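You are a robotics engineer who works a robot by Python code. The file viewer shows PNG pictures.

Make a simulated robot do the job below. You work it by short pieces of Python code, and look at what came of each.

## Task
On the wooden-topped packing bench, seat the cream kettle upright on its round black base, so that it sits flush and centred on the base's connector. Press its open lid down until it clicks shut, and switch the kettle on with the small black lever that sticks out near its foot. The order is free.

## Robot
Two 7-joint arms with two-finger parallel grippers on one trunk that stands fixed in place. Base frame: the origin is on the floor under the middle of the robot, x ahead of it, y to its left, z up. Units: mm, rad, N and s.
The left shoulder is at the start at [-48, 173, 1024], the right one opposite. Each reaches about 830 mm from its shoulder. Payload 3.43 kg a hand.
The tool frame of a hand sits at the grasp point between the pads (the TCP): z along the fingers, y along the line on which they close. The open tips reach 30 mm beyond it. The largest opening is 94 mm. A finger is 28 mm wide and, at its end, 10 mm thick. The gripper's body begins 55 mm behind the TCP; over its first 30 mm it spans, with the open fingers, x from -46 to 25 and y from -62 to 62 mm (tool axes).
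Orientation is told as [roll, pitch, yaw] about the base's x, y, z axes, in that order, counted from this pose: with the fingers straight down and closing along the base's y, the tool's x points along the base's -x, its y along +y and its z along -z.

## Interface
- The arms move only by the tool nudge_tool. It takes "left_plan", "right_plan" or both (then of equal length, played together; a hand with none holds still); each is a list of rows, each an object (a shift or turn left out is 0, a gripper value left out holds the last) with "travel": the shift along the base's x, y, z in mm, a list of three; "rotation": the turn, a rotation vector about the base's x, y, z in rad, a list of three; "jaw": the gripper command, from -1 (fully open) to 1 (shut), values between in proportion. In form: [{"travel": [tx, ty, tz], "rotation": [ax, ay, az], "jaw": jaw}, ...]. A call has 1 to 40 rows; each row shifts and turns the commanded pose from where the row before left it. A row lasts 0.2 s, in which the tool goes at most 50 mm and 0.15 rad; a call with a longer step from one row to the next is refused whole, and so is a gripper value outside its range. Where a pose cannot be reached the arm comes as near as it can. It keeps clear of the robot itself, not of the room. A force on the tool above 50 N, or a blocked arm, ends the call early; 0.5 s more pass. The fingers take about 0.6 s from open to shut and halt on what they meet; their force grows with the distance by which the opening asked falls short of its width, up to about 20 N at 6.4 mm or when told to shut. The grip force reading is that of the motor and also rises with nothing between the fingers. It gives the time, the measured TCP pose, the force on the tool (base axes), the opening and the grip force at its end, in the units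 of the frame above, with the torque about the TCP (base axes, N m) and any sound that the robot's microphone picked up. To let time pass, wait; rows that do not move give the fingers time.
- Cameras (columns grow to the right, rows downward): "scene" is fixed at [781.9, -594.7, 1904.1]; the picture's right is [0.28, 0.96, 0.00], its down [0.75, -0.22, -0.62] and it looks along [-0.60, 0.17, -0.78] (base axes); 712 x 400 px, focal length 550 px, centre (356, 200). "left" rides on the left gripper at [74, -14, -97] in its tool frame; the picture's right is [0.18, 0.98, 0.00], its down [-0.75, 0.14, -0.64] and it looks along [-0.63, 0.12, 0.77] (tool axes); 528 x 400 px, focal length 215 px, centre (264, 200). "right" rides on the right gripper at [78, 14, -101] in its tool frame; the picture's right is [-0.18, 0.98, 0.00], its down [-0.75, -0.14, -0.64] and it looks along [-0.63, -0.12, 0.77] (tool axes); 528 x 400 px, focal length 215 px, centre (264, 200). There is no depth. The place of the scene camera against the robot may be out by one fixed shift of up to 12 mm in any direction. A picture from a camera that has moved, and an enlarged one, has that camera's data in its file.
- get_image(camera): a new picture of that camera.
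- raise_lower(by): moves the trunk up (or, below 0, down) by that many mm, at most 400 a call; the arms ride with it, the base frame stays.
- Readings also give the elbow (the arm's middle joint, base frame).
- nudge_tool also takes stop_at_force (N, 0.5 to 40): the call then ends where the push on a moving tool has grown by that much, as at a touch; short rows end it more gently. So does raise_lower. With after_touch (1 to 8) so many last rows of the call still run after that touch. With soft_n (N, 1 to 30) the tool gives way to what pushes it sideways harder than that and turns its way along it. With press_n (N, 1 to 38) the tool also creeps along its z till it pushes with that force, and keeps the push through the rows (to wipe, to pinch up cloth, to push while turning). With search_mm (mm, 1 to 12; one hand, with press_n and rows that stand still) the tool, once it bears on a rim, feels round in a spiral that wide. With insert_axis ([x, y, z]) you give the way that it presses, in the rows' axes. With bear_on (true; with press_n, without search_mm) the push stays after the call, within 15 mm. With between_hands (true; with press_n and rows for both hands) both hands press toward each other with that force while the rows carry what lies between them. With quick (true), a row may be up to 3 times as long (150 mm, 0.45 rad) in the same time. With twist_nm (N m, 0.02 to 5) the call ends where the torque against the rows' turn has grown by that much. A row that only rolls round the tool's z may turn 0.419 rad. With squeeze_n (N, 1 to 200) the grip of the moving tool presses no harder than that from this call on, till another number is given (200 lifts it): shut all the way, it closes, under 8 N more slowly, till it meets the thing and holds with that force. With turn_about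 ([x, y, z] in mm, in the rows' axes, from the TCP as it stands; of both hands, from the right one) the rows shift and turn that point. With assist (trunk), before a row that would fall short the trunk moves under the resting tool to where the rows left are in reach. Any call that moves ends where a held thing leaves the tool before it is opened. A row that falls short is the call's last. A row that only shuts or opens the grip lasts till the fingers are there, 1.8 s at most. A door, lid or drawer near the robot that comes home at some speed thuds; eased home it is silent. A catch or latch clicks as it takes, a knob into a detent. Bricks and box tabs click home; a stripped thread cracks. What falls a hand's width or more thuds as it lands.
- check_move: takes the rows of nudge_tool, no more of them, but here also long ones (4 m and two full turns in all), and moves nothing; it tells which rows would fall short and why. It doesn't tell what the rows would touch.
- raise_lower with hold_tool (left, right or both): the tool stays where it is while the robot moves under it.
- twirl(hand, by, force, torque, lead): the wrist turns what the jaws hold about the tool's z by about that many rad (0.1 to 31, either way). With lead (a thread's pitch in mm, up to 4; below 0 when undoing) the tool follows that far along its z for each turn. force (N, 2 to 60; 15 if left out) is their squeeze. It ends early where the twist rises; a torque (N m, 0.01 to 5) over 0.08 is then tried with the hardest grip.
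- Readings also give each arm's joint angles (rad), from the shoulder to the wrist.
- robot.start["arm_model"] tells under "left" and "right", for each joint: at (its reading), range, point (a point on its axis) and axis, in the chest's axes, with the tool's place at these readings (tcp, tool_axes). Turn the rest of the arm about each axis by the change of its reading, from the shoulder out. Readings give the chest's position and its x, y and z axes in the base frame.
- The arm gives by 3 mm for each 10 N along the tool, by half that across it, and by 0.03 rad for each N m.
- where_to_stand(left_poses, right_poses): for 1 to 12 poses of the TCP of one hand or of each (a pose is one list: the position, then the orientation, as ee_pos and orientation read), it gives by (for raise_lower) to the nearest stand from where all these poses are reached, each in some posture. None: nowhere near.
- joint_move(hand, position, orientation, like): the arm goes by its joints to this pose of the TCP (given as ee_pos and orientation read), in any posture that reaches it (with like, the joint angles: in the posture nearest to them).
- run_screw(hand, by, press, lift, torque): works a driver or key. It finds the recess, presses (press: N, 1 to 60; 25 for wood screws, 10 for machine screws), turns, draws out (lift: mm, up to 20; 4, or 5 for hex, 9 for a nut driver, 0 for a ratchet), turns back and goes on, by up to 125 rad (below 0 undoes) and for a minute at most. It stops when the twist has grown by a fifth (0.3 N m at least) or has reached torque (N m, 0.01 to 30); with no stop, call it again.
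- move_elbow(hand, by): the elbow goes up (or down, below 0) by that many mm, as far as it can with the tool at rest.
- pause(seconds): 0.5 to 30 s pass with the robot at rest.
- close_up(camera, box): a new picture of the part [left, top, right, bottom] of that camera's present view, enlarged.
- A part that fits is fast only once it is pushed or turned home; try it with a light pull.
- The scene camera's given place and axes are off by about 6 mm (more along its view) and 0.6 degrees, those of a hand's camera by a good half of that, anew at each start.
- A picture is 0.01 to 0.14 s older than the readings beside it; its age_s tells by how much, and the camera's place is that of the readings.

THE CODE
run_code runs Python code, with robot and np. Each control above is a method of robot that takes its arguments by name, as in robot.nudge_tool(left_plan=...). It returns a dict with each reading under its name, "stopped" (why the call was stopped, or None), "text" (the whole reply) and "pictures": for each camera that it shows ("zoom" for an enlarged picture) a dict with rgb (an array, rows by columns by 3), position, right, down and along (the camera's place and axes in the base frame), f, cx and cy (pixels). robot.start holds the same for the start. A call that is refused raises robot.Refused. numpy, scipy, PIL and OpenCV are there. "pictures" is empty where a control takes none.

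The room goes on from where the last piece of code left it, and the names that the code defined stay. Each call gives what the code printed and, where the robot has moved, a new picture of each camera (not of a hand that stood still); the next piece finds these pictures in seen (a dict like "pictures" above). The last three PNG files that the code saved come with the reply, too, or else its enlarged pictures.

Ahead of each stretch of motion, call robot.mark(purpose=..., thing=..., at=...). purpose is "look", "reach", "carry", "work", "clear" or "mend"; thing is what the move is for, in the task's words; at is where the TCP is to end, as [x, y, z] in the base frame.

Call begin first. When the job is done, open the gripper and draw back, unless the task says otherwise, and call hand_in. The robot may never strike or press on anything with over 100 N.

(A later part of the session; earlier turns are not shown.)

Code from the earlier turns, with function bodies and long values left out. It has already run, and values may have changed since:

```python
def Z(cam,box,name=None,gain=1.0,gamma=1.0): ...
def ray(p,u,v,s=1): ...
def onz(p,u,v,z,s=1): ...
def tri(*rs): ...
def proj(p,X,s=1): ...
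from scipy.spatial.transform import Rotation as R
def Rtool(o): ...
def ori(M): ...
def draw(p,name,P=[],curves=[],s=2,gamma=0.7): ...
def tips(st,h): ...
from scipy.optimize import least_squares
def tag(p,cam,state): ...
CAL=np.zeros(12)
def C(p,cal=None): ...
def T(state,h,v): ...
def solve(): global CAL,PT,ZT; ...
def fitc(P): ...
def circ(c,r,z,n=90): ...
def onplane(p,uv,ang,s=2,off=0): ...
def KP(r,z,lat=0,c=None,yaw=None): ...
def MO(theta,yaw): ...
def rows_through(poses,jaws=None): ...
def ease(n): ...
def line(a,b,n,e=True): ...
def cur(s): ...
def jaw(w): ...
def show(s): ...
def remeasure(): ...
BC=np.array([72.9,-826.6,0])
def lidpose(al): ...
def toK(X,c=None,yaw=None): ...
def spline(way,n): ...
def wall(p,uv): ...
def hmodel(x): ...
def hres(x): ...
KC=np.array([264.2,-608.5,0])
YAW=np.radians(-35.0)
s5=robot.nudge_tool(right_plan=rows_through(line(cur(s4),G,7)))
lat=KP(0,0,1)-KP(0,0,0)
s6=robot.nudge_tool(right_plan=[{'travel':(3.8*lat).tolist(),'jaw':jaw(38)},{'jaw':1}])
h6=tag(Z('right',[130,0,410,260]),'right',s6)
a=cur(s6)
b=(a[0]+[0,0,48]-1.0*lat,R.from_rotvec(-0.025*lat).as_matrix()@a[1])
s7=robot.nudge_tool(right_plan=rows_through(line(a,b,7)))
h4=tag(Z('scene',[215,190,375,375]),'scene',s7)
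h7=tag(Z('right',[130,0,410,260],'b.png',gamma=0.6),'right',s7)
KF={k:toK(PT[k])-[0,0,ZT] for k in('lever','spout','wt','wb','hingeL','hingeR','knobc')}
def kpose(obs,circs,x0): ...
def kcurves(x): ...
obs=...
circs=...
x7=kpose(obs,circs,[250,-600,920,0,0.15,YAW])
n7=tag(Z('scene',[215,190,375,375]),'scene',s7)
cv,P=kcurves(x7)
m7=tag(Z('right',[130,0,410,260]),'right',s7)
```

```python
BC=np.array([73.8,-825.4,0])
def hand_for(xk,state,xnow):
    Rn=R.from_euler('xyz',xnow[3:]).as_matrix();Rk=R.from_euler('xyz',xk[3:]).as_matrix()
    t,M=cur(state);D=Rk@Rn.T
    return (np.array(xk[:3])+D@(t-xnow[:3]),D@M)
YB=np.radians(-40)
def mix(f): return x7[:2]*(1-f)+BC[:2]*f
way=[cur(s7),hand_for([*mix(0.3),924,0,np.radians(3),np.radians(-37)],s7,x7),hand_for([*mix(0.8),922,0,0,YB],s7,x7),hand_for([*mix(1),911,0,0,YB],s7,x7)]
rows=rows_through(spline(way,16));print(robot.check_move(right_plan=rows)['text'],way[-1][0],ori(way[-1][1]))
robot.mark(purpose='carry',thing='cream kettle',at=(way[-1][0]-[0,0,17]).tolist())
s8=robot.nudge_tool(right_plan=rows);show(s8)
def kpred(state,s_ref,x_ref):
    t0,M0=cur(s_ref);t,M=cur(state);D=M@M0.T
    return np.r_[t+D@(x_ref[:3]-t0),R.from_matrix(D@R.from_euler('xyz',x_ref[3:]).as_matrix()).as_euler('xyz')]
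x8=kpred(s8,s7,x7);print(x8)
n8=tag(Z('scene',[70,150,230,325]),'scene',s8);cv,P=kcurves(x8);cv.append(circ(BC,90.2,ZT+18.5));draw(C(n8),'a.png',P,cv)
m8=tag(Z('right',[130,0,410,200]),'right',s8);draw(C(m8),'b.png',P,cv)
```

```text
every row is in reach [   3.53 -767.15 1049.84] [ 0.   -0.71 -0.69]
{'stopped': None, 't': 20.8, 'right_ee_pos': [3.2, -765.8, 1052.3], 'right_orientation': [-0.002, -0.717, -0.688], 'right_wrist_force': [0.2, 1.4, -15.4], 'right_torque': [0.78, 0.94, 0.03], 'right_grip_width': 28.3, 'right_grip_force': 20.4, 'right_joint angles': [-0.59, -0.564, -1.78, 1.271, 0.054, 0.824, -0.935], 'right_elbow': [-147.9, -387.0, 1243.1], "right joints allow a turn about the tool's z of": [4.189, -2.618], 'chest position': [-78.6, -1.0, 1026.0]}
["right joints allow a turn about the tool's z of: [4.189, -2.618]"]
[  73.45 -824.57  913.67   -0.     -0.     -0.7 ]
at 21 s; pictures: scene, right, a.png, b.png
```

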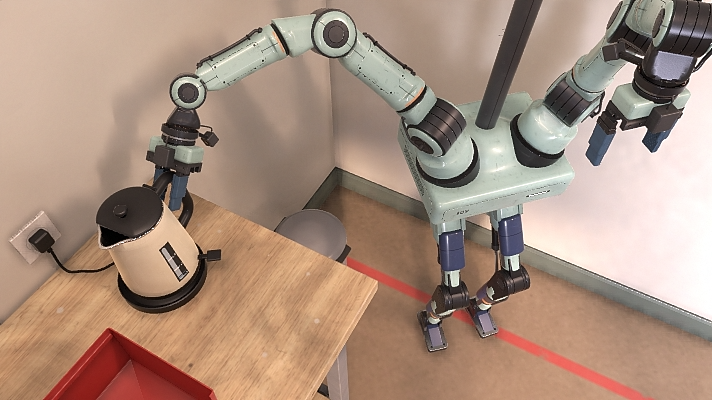

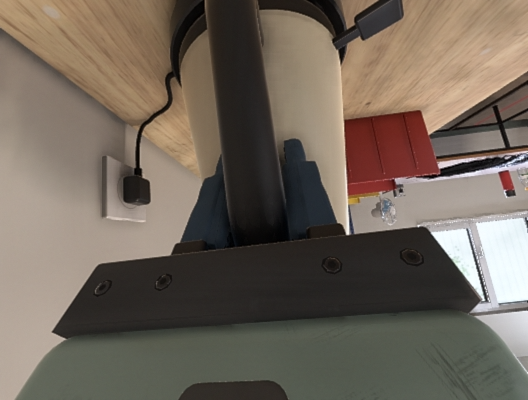

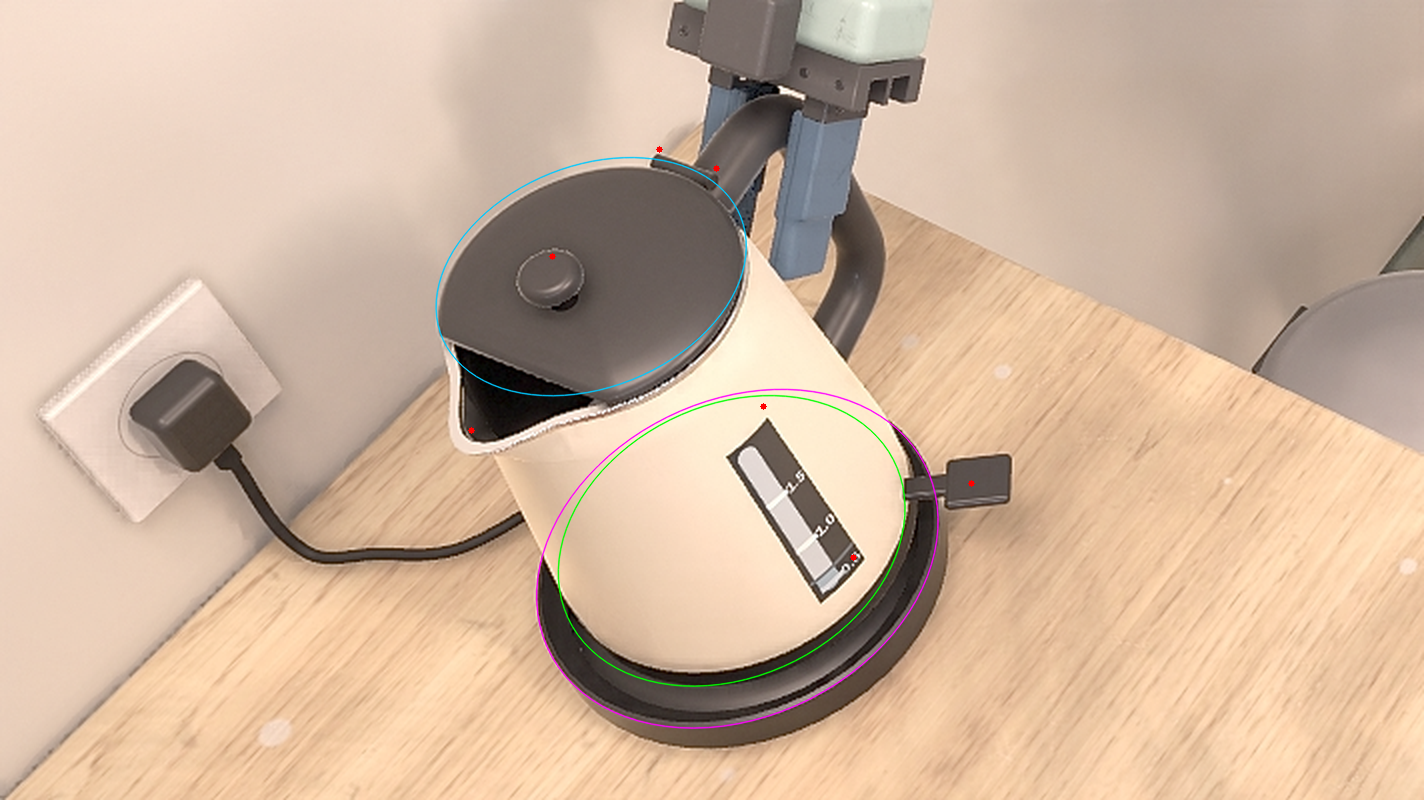

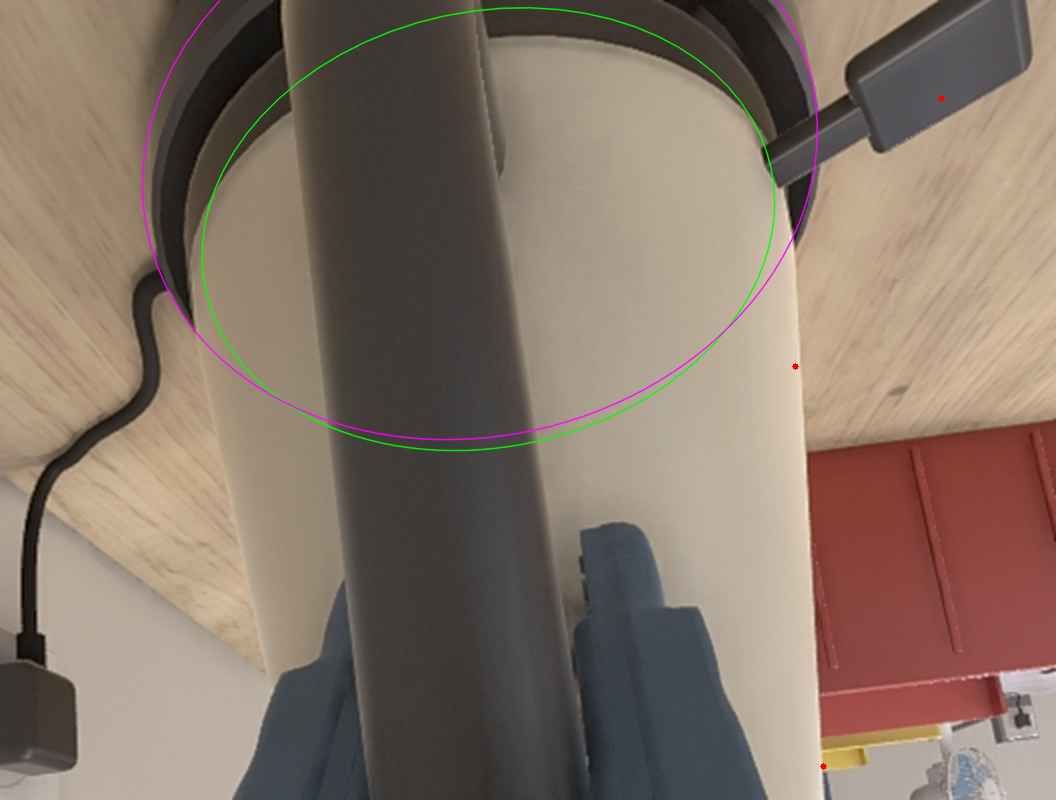

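```python
obs=[(n8,'knobc',(550,278)),(n8,'hingeL',(713,182)),(n8,'hingeR',(654,161)),(n8,'spout',(468,452)),(n8,'wt',(767,417)),(n8,'wb',(862,558)),(n8,'lever',(978,479))]
circs=[(n8,59.4,195.6,[(440,310),(470,235),(540,183),(630,167),(700,186),(742,255),(720,335)])]
xa=kpose(obs,circs,x8)
obs2=obs+[(m8,'lever',(938,62))]
circs2=circs+[(m8,77.2,0,[(185,220),(200,150),(240,85),(280,50),(700,22),(750,75)])]
xb=kpose(obs2,circs2,x8)
e8=tag(Z('scene',[105,235,230,320]),'scene',s8);cv,P=kcurves(xb);draw(C(e8),'a.png',P,cv,gamma=0.45)
draw(C(e8),'c.png',gamma=0.45)
cv+=[circ(BC,90.2,ZT+18.5),circ(BC,90.6,ZT)];P.append(PT['knot']);P.append(PT['bin'])
draw(C(m8),'b.png',P,cv,gamma=0.5)
```

```text
pos [  71.73 -820.15  914.28] rpy deg [ -0.82   3.12 -40.65] res [-0.54 -0.25  0.18 -1.21  0.72 -0.91  1.33  0.86 -0.93  0.82 -0.44 -0.15
  0.02  0.06 -1.35  0.71  1.24 -0.07 -0.12 -0.3   0.89]
pos [  67.71 -821.5   908.54] rpy deg [ -0.6    2.94 -40.52] res [-0.23 -0.34 -0.02 -0.9   0.7  -0.43  1.93  0.31 -1.15  0.4  -0.78 -0.58
 -0.68 -0.12  1.11  0.53 -0.89  1.28  1.83  0.36  0.14 -0.14  1.17 -0.35
 -0.26 -0.09 -0.37  0.35  0.62]
at 21 s; pictures: a.png, c.png, b.png
```

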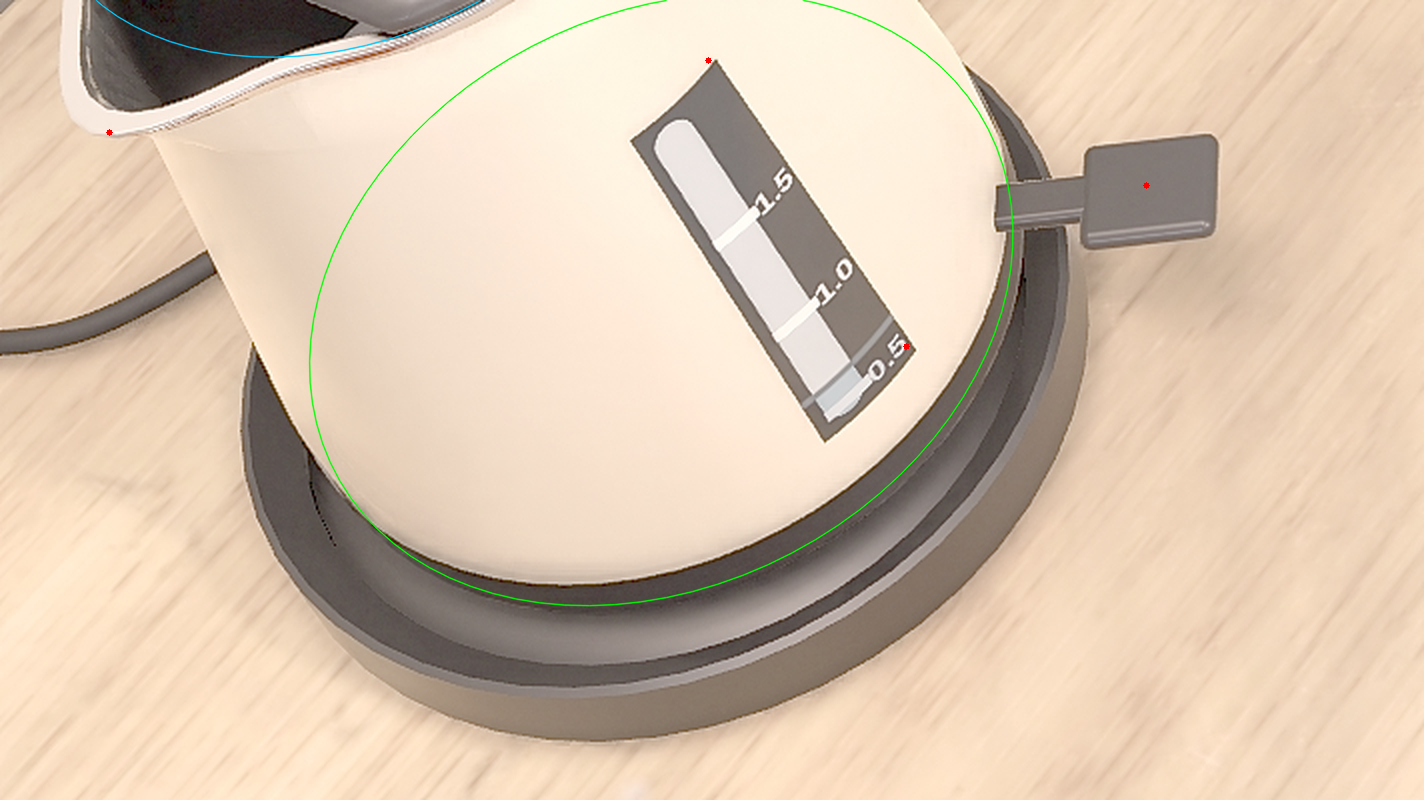

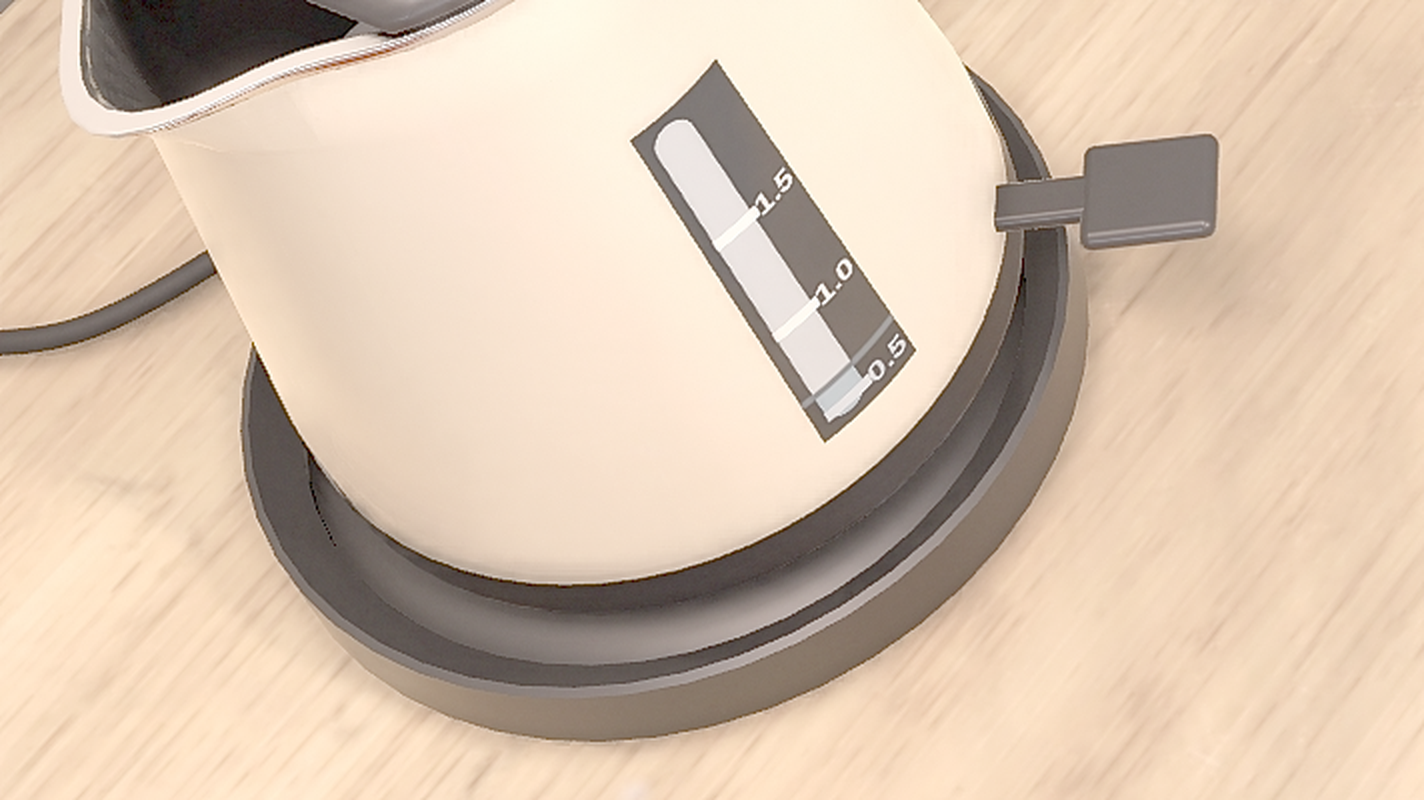

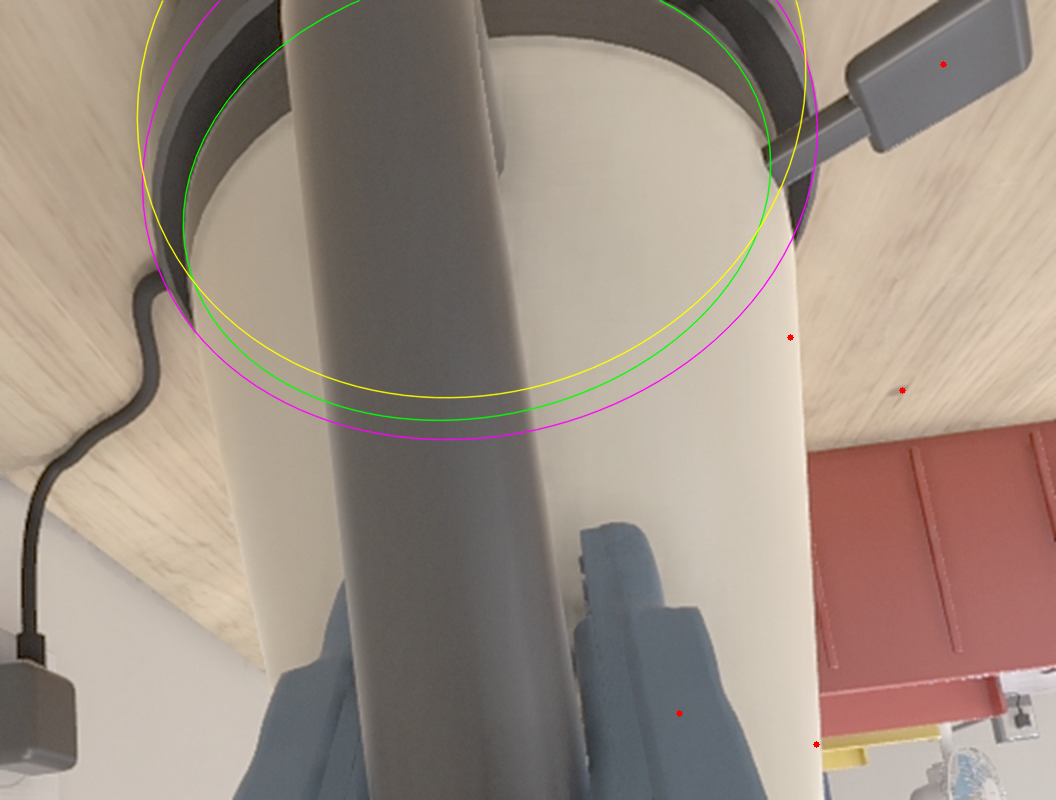

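```python
u1=tag(Z('right',[140,0,260,91],'a.png',gamma=0.45),'right',s8)
u2=tag(Z('right',[280,0,400,91],'b.png',gamma=0.45),'right',s8)
u3=tag(Z('right',[70,130,200,230],'c.png',gamma=0.8),'right',s8)
```

```text
at 21 s; pictures: a.png, b.png, c.png
```

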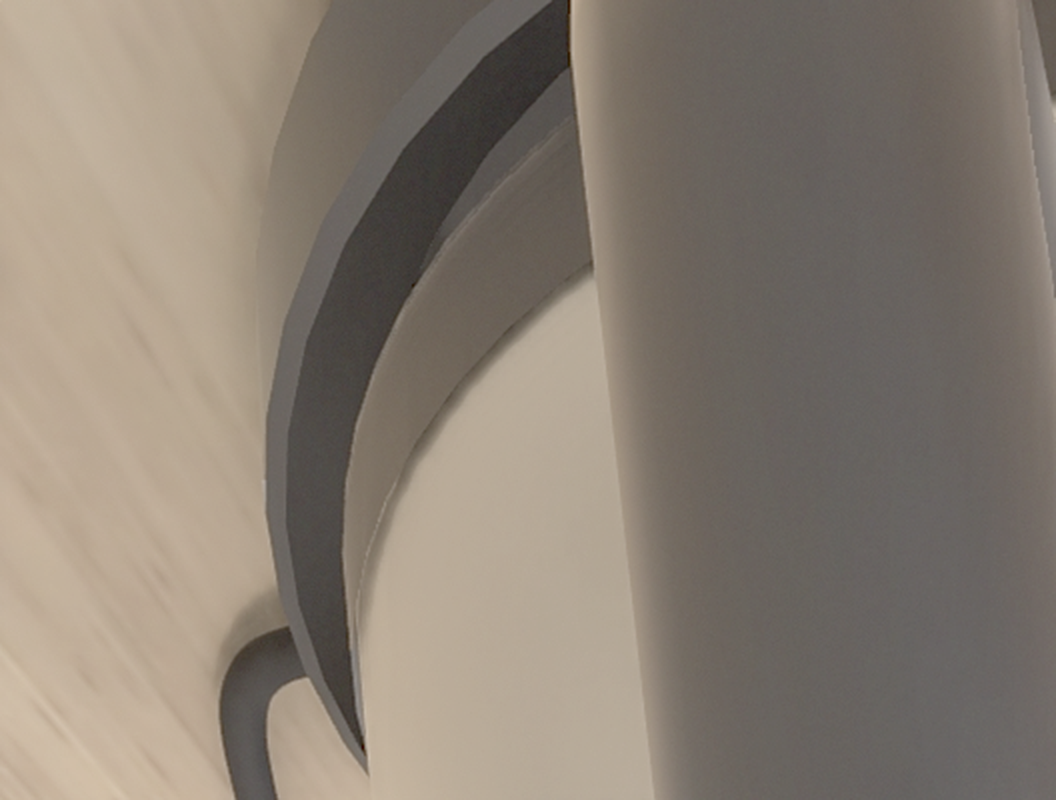

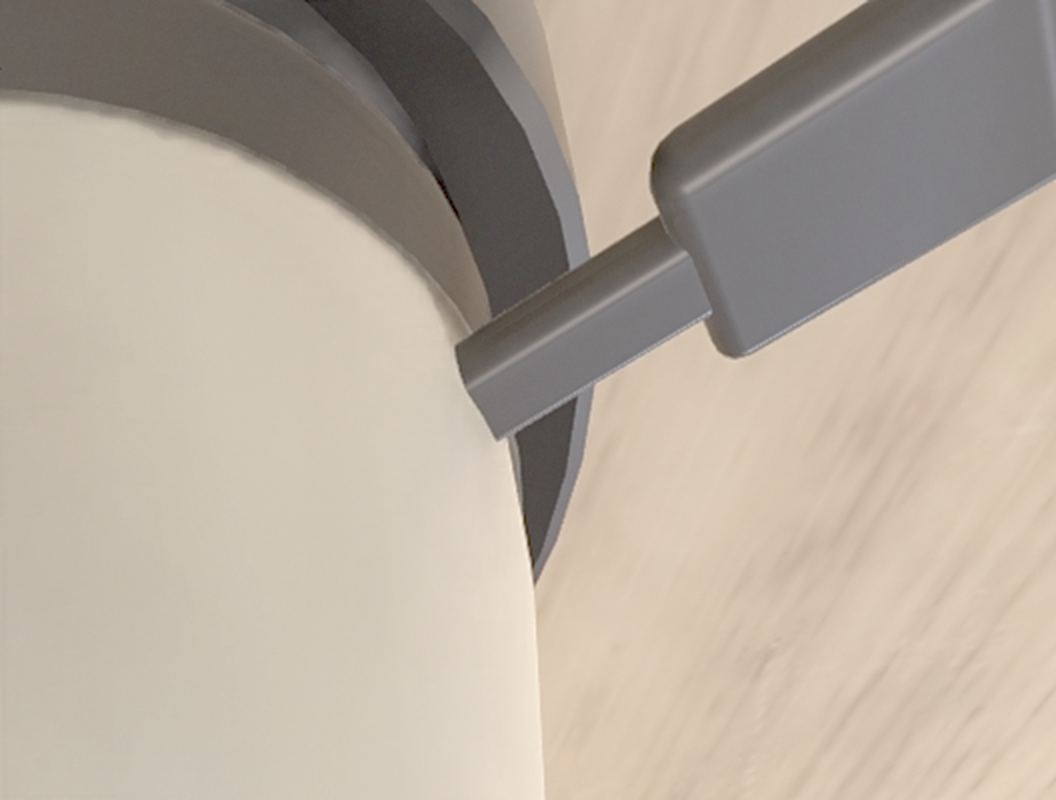

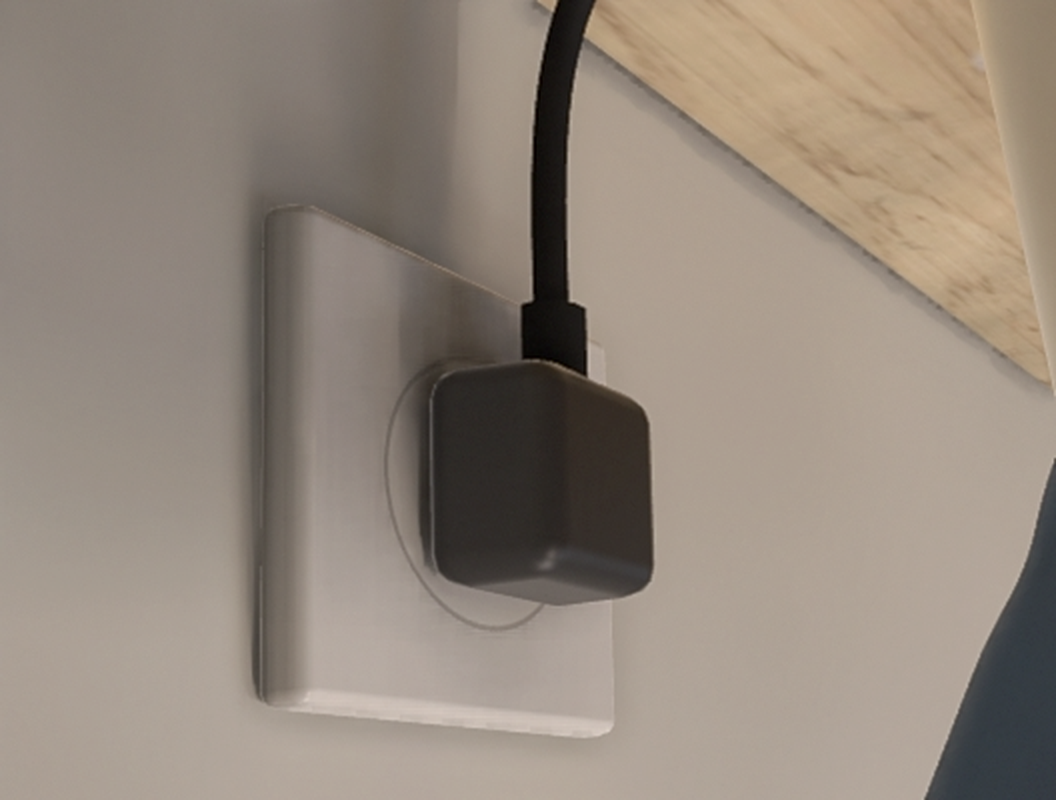

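```python
baseR=[(u1,uv) for uv in [(490,5),(400,97),(330,205),(283,320),(265,470),(283,610),(320,700),(365,770)]]+[(u2,uv) for uv in [(480,10),(535,90),(577,195),(592,400),(570,500),(540,580)]]
baseS=[(e8,uv) for uv in [(242,420),(255,505),(320,610),(440,678),(560,696),(700,677),(850,603),(980,475),(1050,350),(1064,240),(1030,130)]]
footR=[(u1,uv) for uv in [(572,120),(500,185),(420,280),(370,385),(345,490),(343,560)]]+[(u2,uv) for uv in [(240,8),(320,62),(400,135),(460,220),(488,300)]]
footS=[(e8,uv) for uv in [(1023,250),(995,365),(925,468),(820,550),(700,597),(580,611),(470,592)]]
def jres(x):
    xk=x[:6];dh=x[6:12];bc=x[12:14];rb,rf=x[14:16]
    def CC(p):
        if p['cam']=='scene': return C(p)
        c=CAL.copy();c[6:]+=dh;return C(p,c)
    Rk=R.from_euler('xyz',xk[3:]).as_matrix();r=list(dh[:3]/1.5)+list(dh[3:]/0.007)+[(rb-90.2)/0.5,(rf-77.4)/0.5]
    for p,k,uv in obs2:
        q=CC(p);P=xk[:3]+Rk@KF[k];r+=list((proj(q,P,2)[0]-uv)/2/p['f']*((P-q['position'])@q['along'])/0.9)
    for p,uv in footR+footS:
        o,d=ray(CC(p),*uv,2);o=Rk.T@(o-xk[:3]);d=Rk.T@d;X=o+d*(0-o[2])/d[2];r.append((np.hypot(*X[:2])-rf)/0.5)
    for p,uv in baseR+baseS:
        X=onz(CC(p),*uv,ZT+18.5,2);r.append((np.linalg.norm(X[:2]-bc)-rb)/0.5)
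    q=CC(m8);P=PT['knot'];r+=list((proj(q,P,2)[0]-(898,391))/2/m8['f']*((P-q['position'])@q['along'])/1.0)
    return np.array(r)
sj=least_squares(jres,np.r_[xb,np.zeros(6),BC[:2],90.2,77.4],x_scale='jac')
print(sj.x[:3],np.degrees(sj.x[3:6]),sj.x[6:9],np.degrees(sj.x[9:12]),sj.x[12:],sj.cost);print(sj.fun)
print(np.sqrt(np.diag(np.linalg.inv(sj.jac.T@sj.jac))))
```

```text
[  67.15 -821.12  905.45] [ -0.08   2.87 -40.19] [ 3.81 -1.28  0.04] [-0.01 -0.07  0.14] [  72.9  -825.25   90.11   78.35] 52.68626524307441
[ 2.54 -0.85  0.03 -0.02 -0.17  0.36 -0.18  1.9  -0.12  0.23 -0.32 -0.39
  0.56  0.46  2.88  0.85 -0.92  0.49  0.17 -0.4  -0.02 -0.01  1.52  1.76
 -0.87 -0.73  0.1   0.14  0.74  1.3  -0.68 -1.13 -0.75  0.04  0.16  0.81
  1.74  2.09  1.28 -0.61 -1.17 -0.55 -0.19  0.27  0.27  0.4  -0.23  0.05
 -0.3  -0.82  0.24  0.49  0.46  0.77  1.    1.68 -0.68 -0.59  0.52  0.8
  1.11  1.45 -1.73 -4.99 -1.85 -0.04  1.72  3.06  2.32]
[0.35 0.29 0.54 0.   0.   0.01 0.95 0.86 0.69 0.   0.   0.   0.29 0.18
 0.17 0.24]
at 21 s; pictures: none, as the robot has not moved
```

```python
xn=sj.x[:6].copy();xn[2]=906.5
BC=np.array([73.1,-825.3,0]);fw=np.array([np.cos(YB),np.sin(YB),0]);lat=np.array([-fw[1],fw[0],0])
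g=hand_for([*(BC+1.0*fw)[:2],901.5,0,np.radians(-0.3),xn[5]],s8,xn);print(g[0]-cur(s8)[0])
robot.mark(purpose='carry',thing='cream kettle',at=(g[0]-[0,0,10]).tolist())
s9=robot.nudge_tool(right_plan=rows_through(line(cur(s8),g,4)));show(s9)
x9=kpred(s9,s8,sj.x[:6]);print(x9[:3],np.degrees(x9[3:]))
cv,P=kcurves(x9)
n9=tag(Z('scene',[70,150,230,325]),'scene',s9);draw(C(n9),'a.png',P,cv)
e9=tag(Z('scene',[105,235,230,320]),'scene',s9);draw(C(e9),'b.png',P,gamma=0.45)
m9=tag(Z('right',[130,0,410,200]),'right',s9);draw(C(m9),'c.png',P,gamma=0.45)
```

```text
[ 0.53  0.13 -9.89]
{'stopped': None, 't': 22.6, 'right_ee_pos': [5.6, -767.0, 1044.0], 'right_orientation': [0.004, -0.792, -0.693], 'right_wrist_force': [-0.8, 0.3, -10.7], 'right_torque': [0.26, 0.47, -0.07], 'right_grip_width': 28.1, 'right_grip_force': 19.9, 'right_joint angles': [-0.548, -0.616, -1.726, 1.342, 0.082, 0.726, -0.993], 'right_elbow': [-166.4, -381.3, 1239.6], "right joints allow a turn about the tool's z of": [4.363, -2.618], 'chest position': [-78.5, -0.5, 1027.8]}
["right joints allow a turn about the tool's z of: [4.363, -2.618]"]
[  78.2  -828.75  903.89] [  0.22  -1.43 -40.24]
at 23 s; pictures: scene, right, a.png, b.png, c.png
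```

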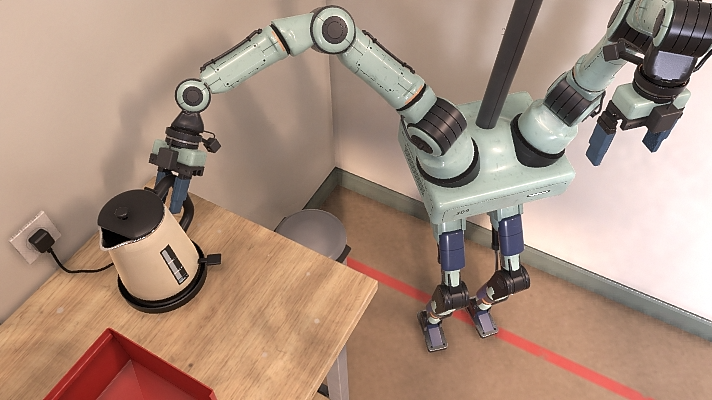

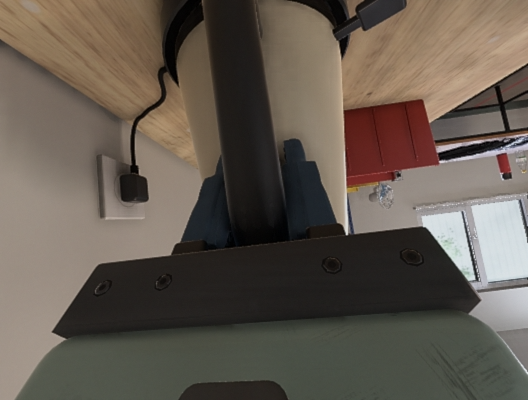

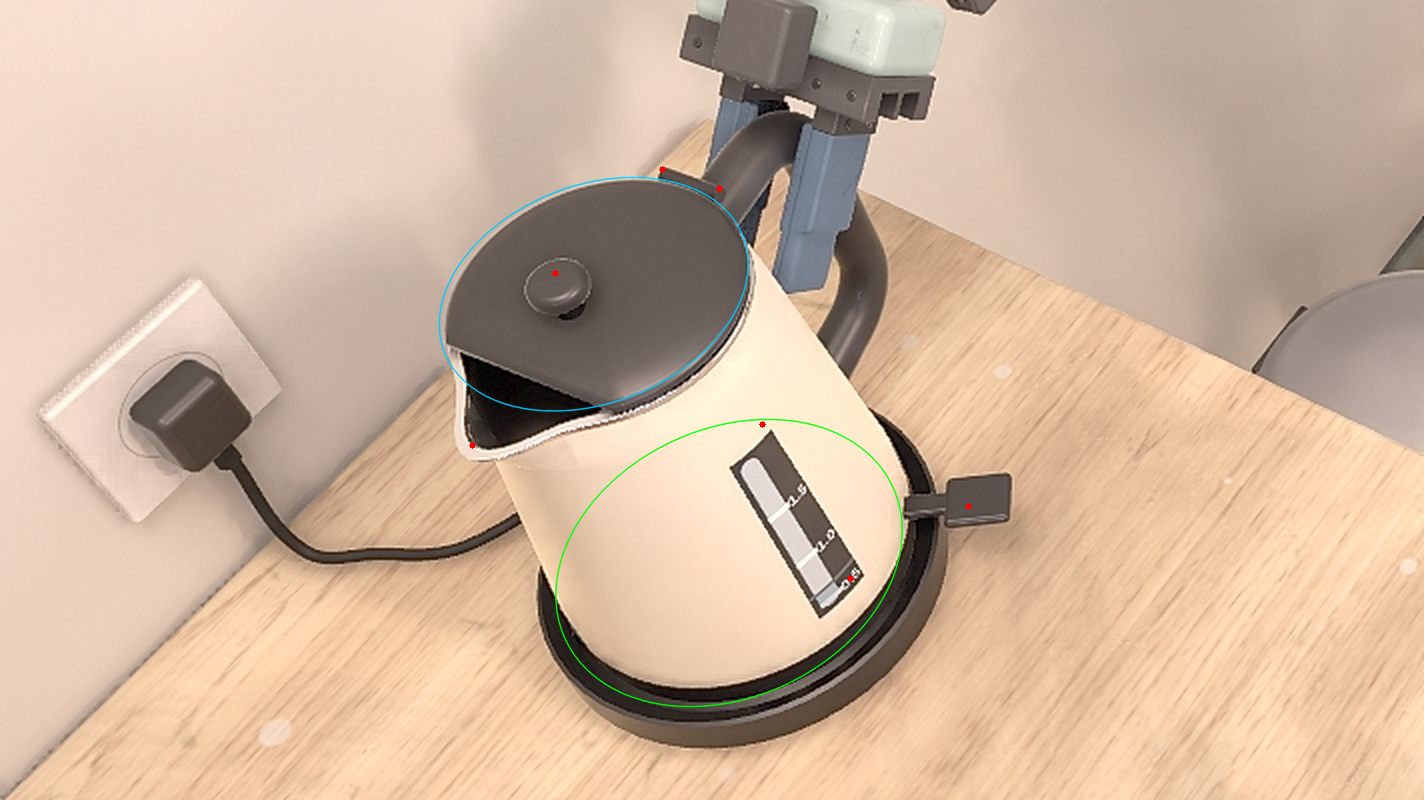

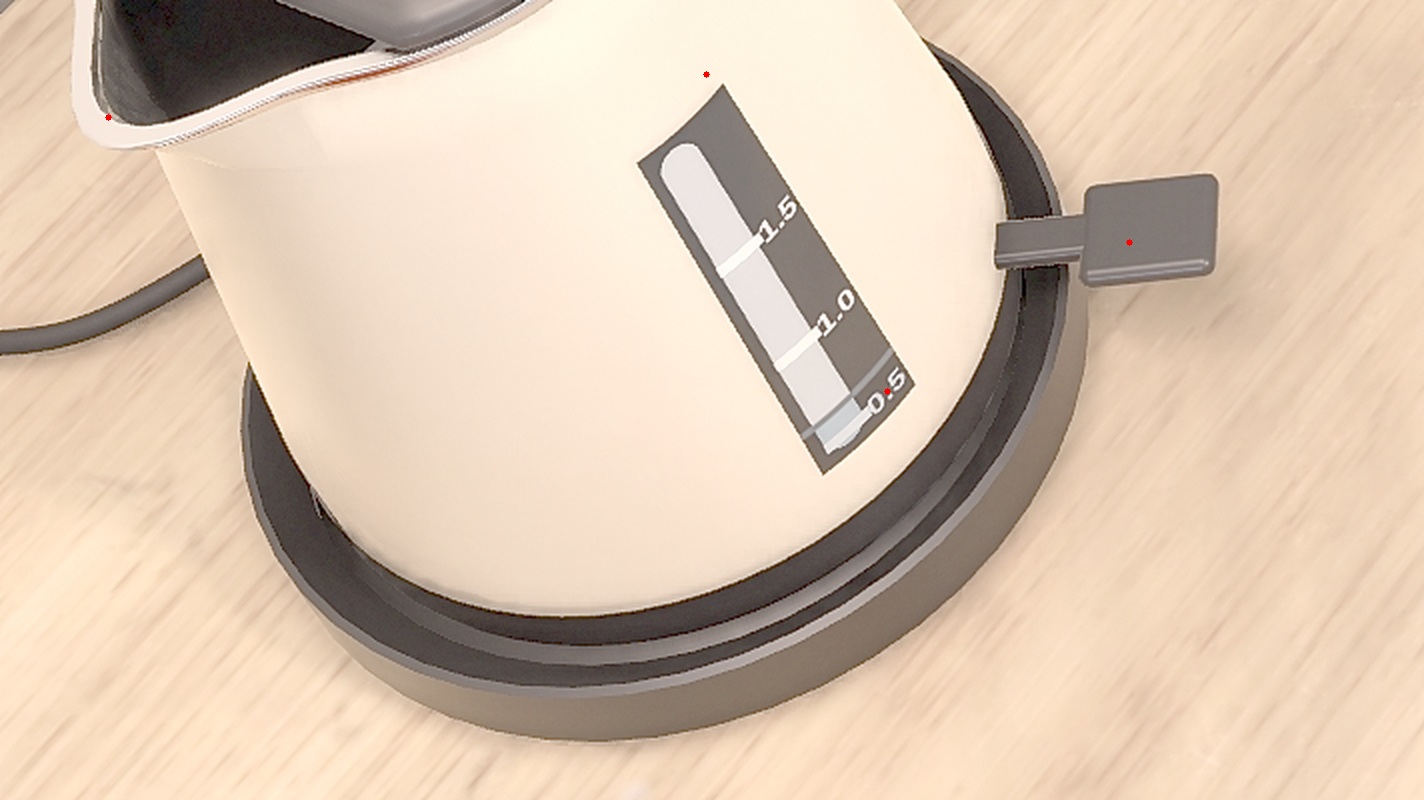

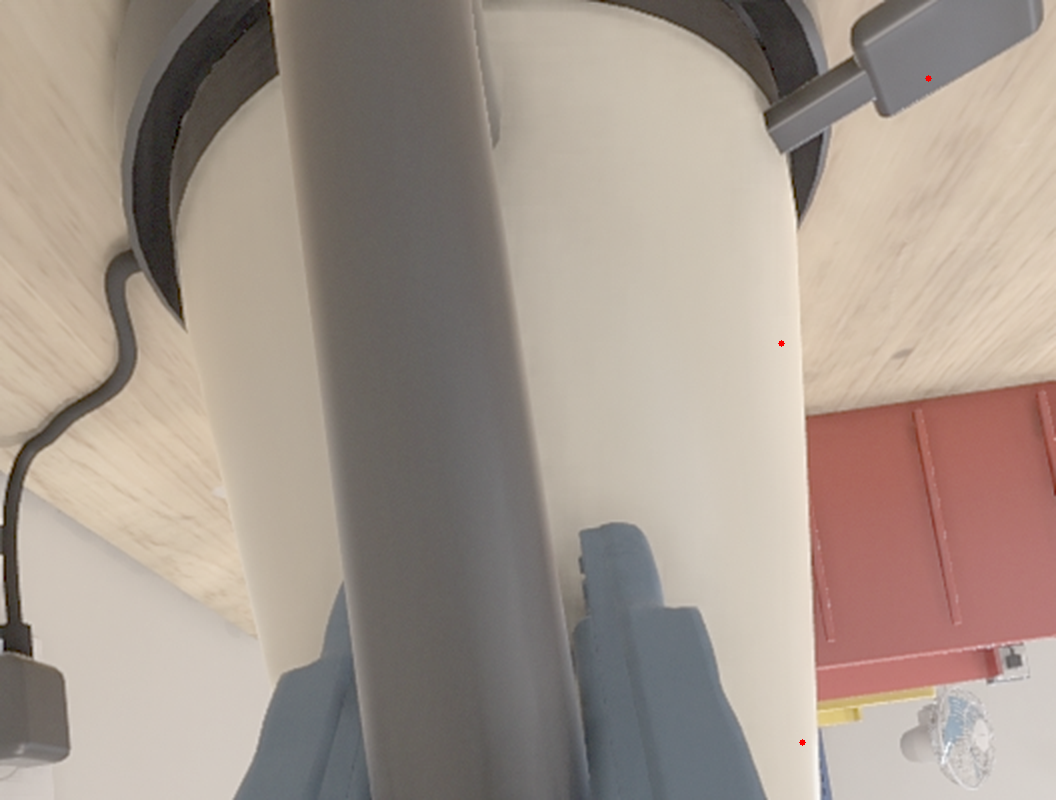

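```python
obs2=[(n9,'knobc',(558,287)),(n9,'hingeL',(720,194)),(n9,'hingeR',(661,173)),(n9,'spout',(474,460)),(e9,'wt',(724,84)),(e9,'wb',(915,383)),(e9,'lever',(1150,224)),(m9,'lever',(946,24))]
baseR=[(m9,uv) for uv in [(215,3),(165,52),(133,115),(122,180),(130,240),(160,300),(183,328),(803,5),(824,55),(831,140),(820,185),(803,222)]]
footR=[(m9,uv) for uv in [(268,14),(225,52),(188,108),(171,170),(715,5),(755,42),(776,90)]]
footS=[(e9,uv) for uv in [(1021,300),(993,400),(930,495),(820,583),(700,631),(580,645),(470,628)]]
def jfit(x0,knot=None):
    def jres(x):
        xk=x[:6];dh=x[6:12];bc=x[12:14];rb,rf=x[14:16]
        def CC(p):
            if p['cam']=='scene': return C(p)
            c=CAL.copy();c[6:]+=dh;return C(p,c)
        Rk=R.from_euler('xyz',xk[3:]).as_matrix();r=list(dh[:3]/2)+list(dh[3:]/0.007)+[(rb-90.2)/0.5,(rf-77.4)/0.5]
        for p,k,uv in obs2:
            q=CC(p);P=xk[:3]+Rk@KF[k];r+=list((proj(q,P,2)[0]-uv)/2/p['f']*((P-q['position'])@q['along'])/0.9)
        for p,uv in footR+footS:
            o,d=ray(CC(p),*uv,2);o=Rk.T@(o-xk[:3]);d=Rk.T@d;X=o+d*(0-o[2])/d[2];r.append((np.hypot(*X[:2])-rf)/0.5)
        for p,uv in baseR+baseS:
            X=onz(CC(p),*uv,ZT+18.5,2);r.append((np.linalg.norm(X[:2]-bc)-rb)/0.5)
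        if knot:
            q=CC(knot[0]);P=PT['knot'];r+=list((proj(q,P,2)[0]-knot[1])/2/q['f']*((P-q['position'])@q['along'])/1.0)
        return np.array(r)
    s=least_squares(jres,np.r_[x0,np.zeros(6),BC[:2],90.2,77.4],x_scale='jac')
    print(s.x[:3],np.degrees(s.x[3:6]),s.x[6:9],np.degrees(s.x[9:12]),s.x[12:],s.cost);print(s.fun);return s.x
x9=jfit(x9,(m9,(902,354)))
```

```text
[  71.3  -823.83  896.21] [  0.5    1.07 -39.89] [ 4.94 -2.69  0.92] [ 0.02 -0.59  0.15] [  72.89 -825.3    90.09   78.06] 55.5148558441822
[ 2.47 -1.35  0.46  0.04 -1.46  0.38 -0.23  1.31 -0.24  0.03 -0.57  0.11
  0.53  1.32  2.99  0.2  -1.21 -0.12 -0.62 -0.63 -0.07 -0.06  0.7   1.77
 -1.22  0.03  0.79  1.26 -3.18 -0.18  0.85  0.83  0.99  1.54  1.05 -0.35
 -1.11  0.02 -1.91  0.45  0.88  0.72  0.47 -0.6  -0.94  0.83  0.56  1.12
  1.13  0.71 -0.73 -0.63  0.49  0.81  1.15  1.51 -1.63 -4.87 -1.71  0.1
  1.85  2.63  2.19]
at 23 s; pictures: none, as the robot has not moved
```

```python
robot.mark(purpose='carry',thing='cream kettle',at=(cur(s9)[0]-[0,0,4]).tolist())
s10=robot.nudge_tool(right_plan=[{'travel':(0.12*fw+[0,0,-1.0]).tolist()}]*7,stop_at_force=11);show(s10)
n10=tag(Z('scene',[70,150,230,325]),'scene',s10);cv,P=kcurves(np.r_[72.9,-825.3,894.7,0,0,YB]);draw(C(n10),'a.png',P,cv)
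e10=tag(Z('scene',[105,235,230,320]),'scene',s10);draw(C(e10),'b.png',P,gamma=0.45)
m10=tag(Z('right',[130,0,410,200]),'right',s10);draw(C(m10),'c.png',P,gamma=0.45)
```

```text
{'stopped': "stopped in row 7 (right hand): the force on the tool changed by as much as was asked; the commanded pose now lies on the row's line, as far along as the tool got", 't': 25.1, 'right_ee_pos': [3.6, -766.3, 1040.6], 'right_orientation': [-0.002, -0.818, -0.685], 'right_wrist_force': [0.4, -1.9, -7.4], 'right_torque': [0.54, 0.68, -0.06], 'right_grip_width': 28.1, 'right_grip_force': 19.7, 'right_joint angles': [-0.525, -0.632, -1.703, 1.372, 0.101, 0.693, -1.028], 'right_elbow': [-171.6, -383.2, 1238.4], "right joints allow a turn about the tool's z of": [4.363, -2.618], 'chest position': [-77.3, -1.7, 1025.6]}
["right joints allow a turn about the tool's z of: [4.363, -2.618]", "stopped in row 7 (right hand): the force on the tool changed by as much as was asked; the commanded pose now lies on the row's line, as far along as the tool got"]
at 25 s; pictures: scene, a.png, b.png, c.png
```

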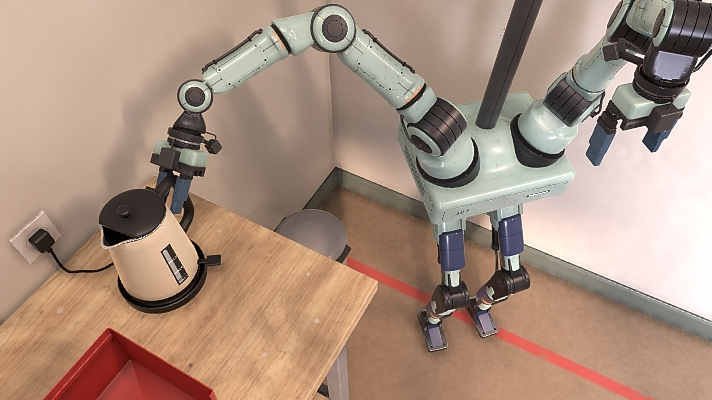

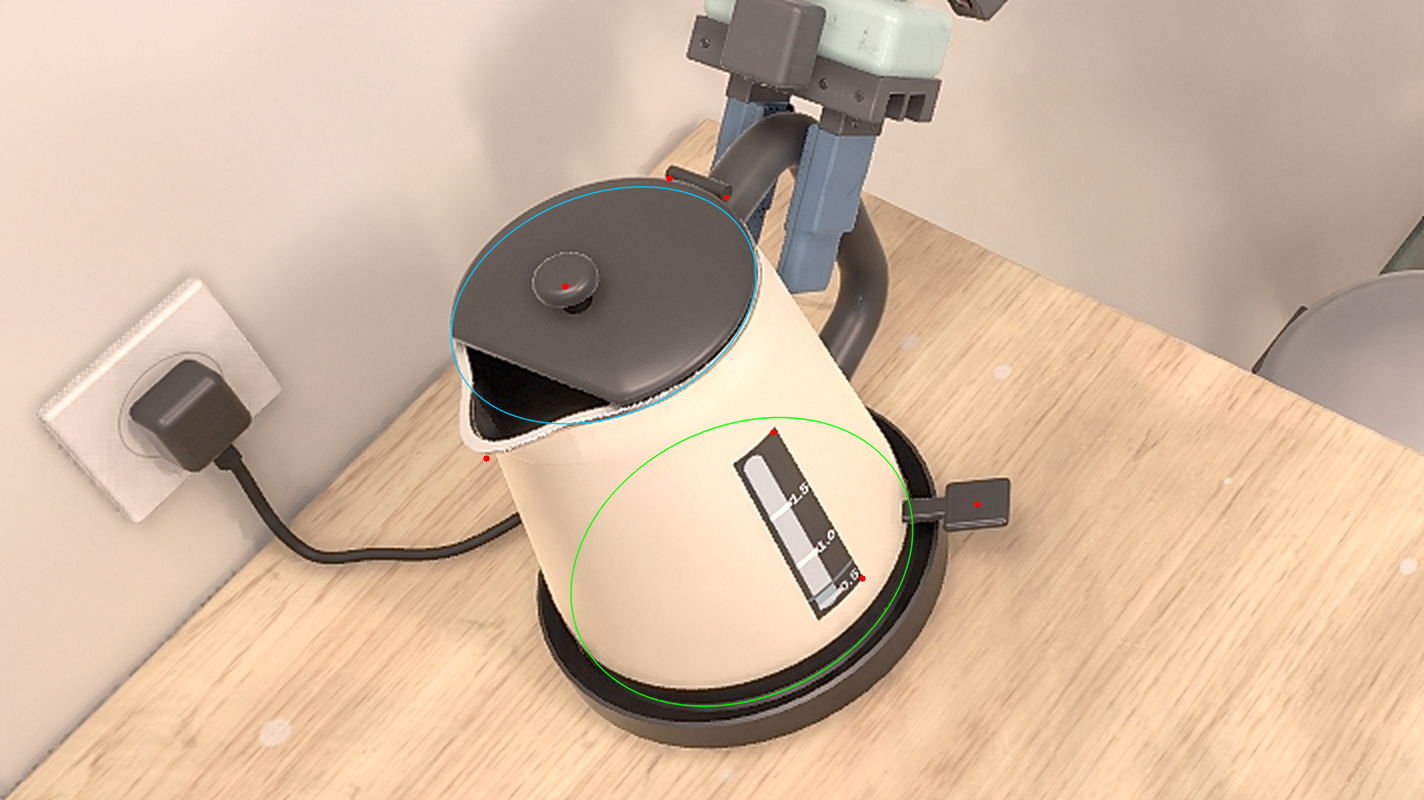

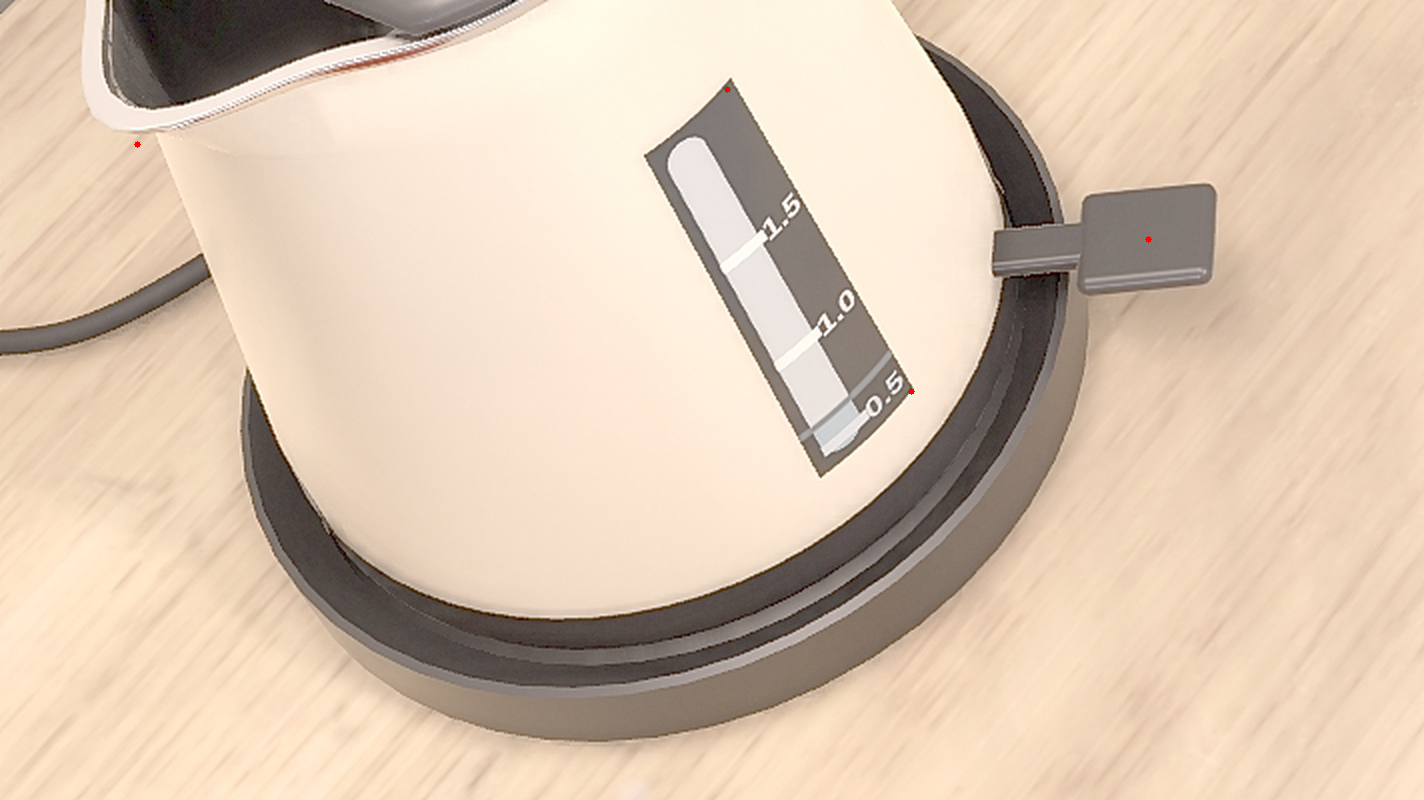

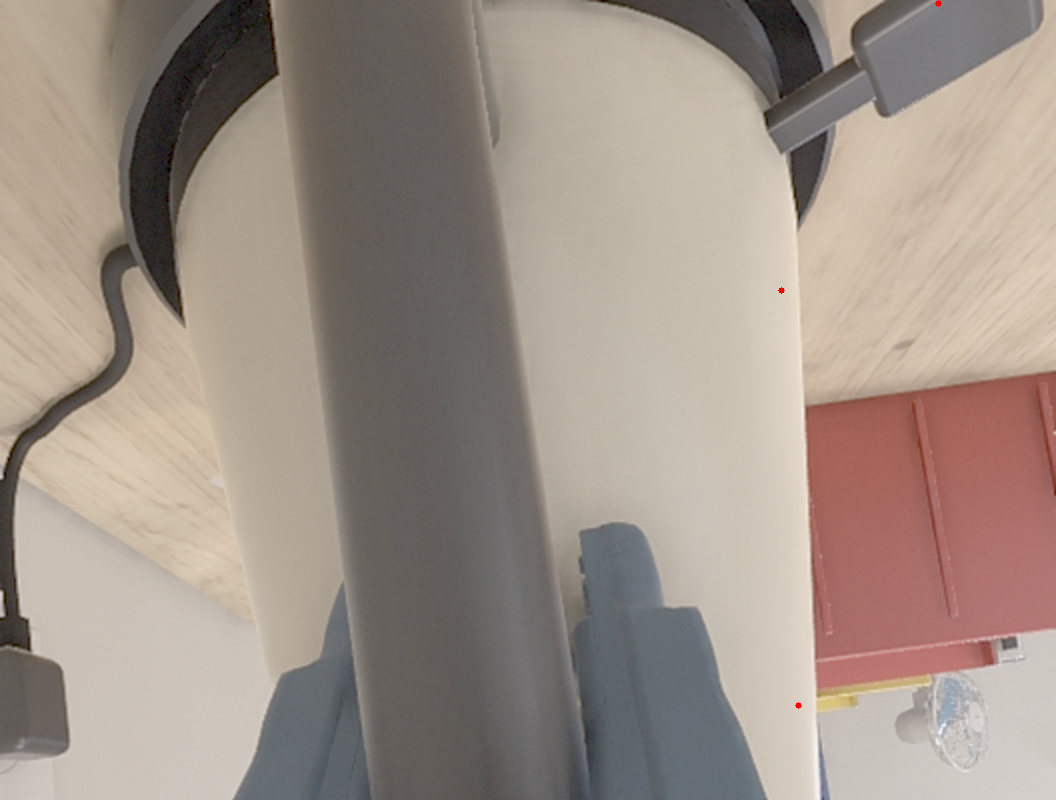

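```python
obs2=[(n10,'knobc',(566,280)),(n10,'hingeL',(728,192)),(n10,'hingeR',(669,171)),(n10,'spout',(481,452)),(e10,'wt',(731,78)),(e10,'wb',(913,389)),(e10,'lever',(1148,233)),(m10,'lever',(946,24))]
baseR=[(m10,uv) for uv in [(203,3),(160,50),(130,112),(119,180),(127,240),(157,298),(183,330),(808,5),(828,55),(835,140),(823,185),(803,224)]]
footR=[(m10,uv) for uv in [(268,14),(225,52),(188,108),(171,170),(715,5),(755,42),(776,90)]]
footS=[(e10,uv) for uv in [(1018,305),(990,403),(927,498),(820,586),(700,635),(580,649),(470,631)]]
x10=jfit(x9[:6],(m10,(903,346)))
```

```text
[  72.72 -825.16  896.08] [  0.18  -0.42 -39.84] [ 5.09 -2.37  0.54] [ 0.01 -0.3   0.03] [  72.87 -825.28   90.11   77.94] 51.649962001573364
[ 2.54 -1.19  0.27  0.03 -0.76  0.08 -0.18  1.08 -0.11  0.25 -0.63  0.07
  0.43  1.22  2.4   0.18 -0.77  0.14 -0.51 -0.92  0.12  0.08  1.03  1.52
 -1.22  0.05  0.8   1.19 -3.2  -0.21  0.8   1.15  0.59  1.01  1.57  0.46
 -0.84 -1.08 -0.32  0.69  0.33 -0.18 -0.08 -0.83 -0.07  0.6   0.1   1.29
  1.49  0.81 -0.74 -0.63  0.5   0.82  1.15  1.51 -1.65 -4.92 -1.79  0.01
  1.75  2.74  2.51]
at 25 s; pictures: none, as the robot has not moved
```

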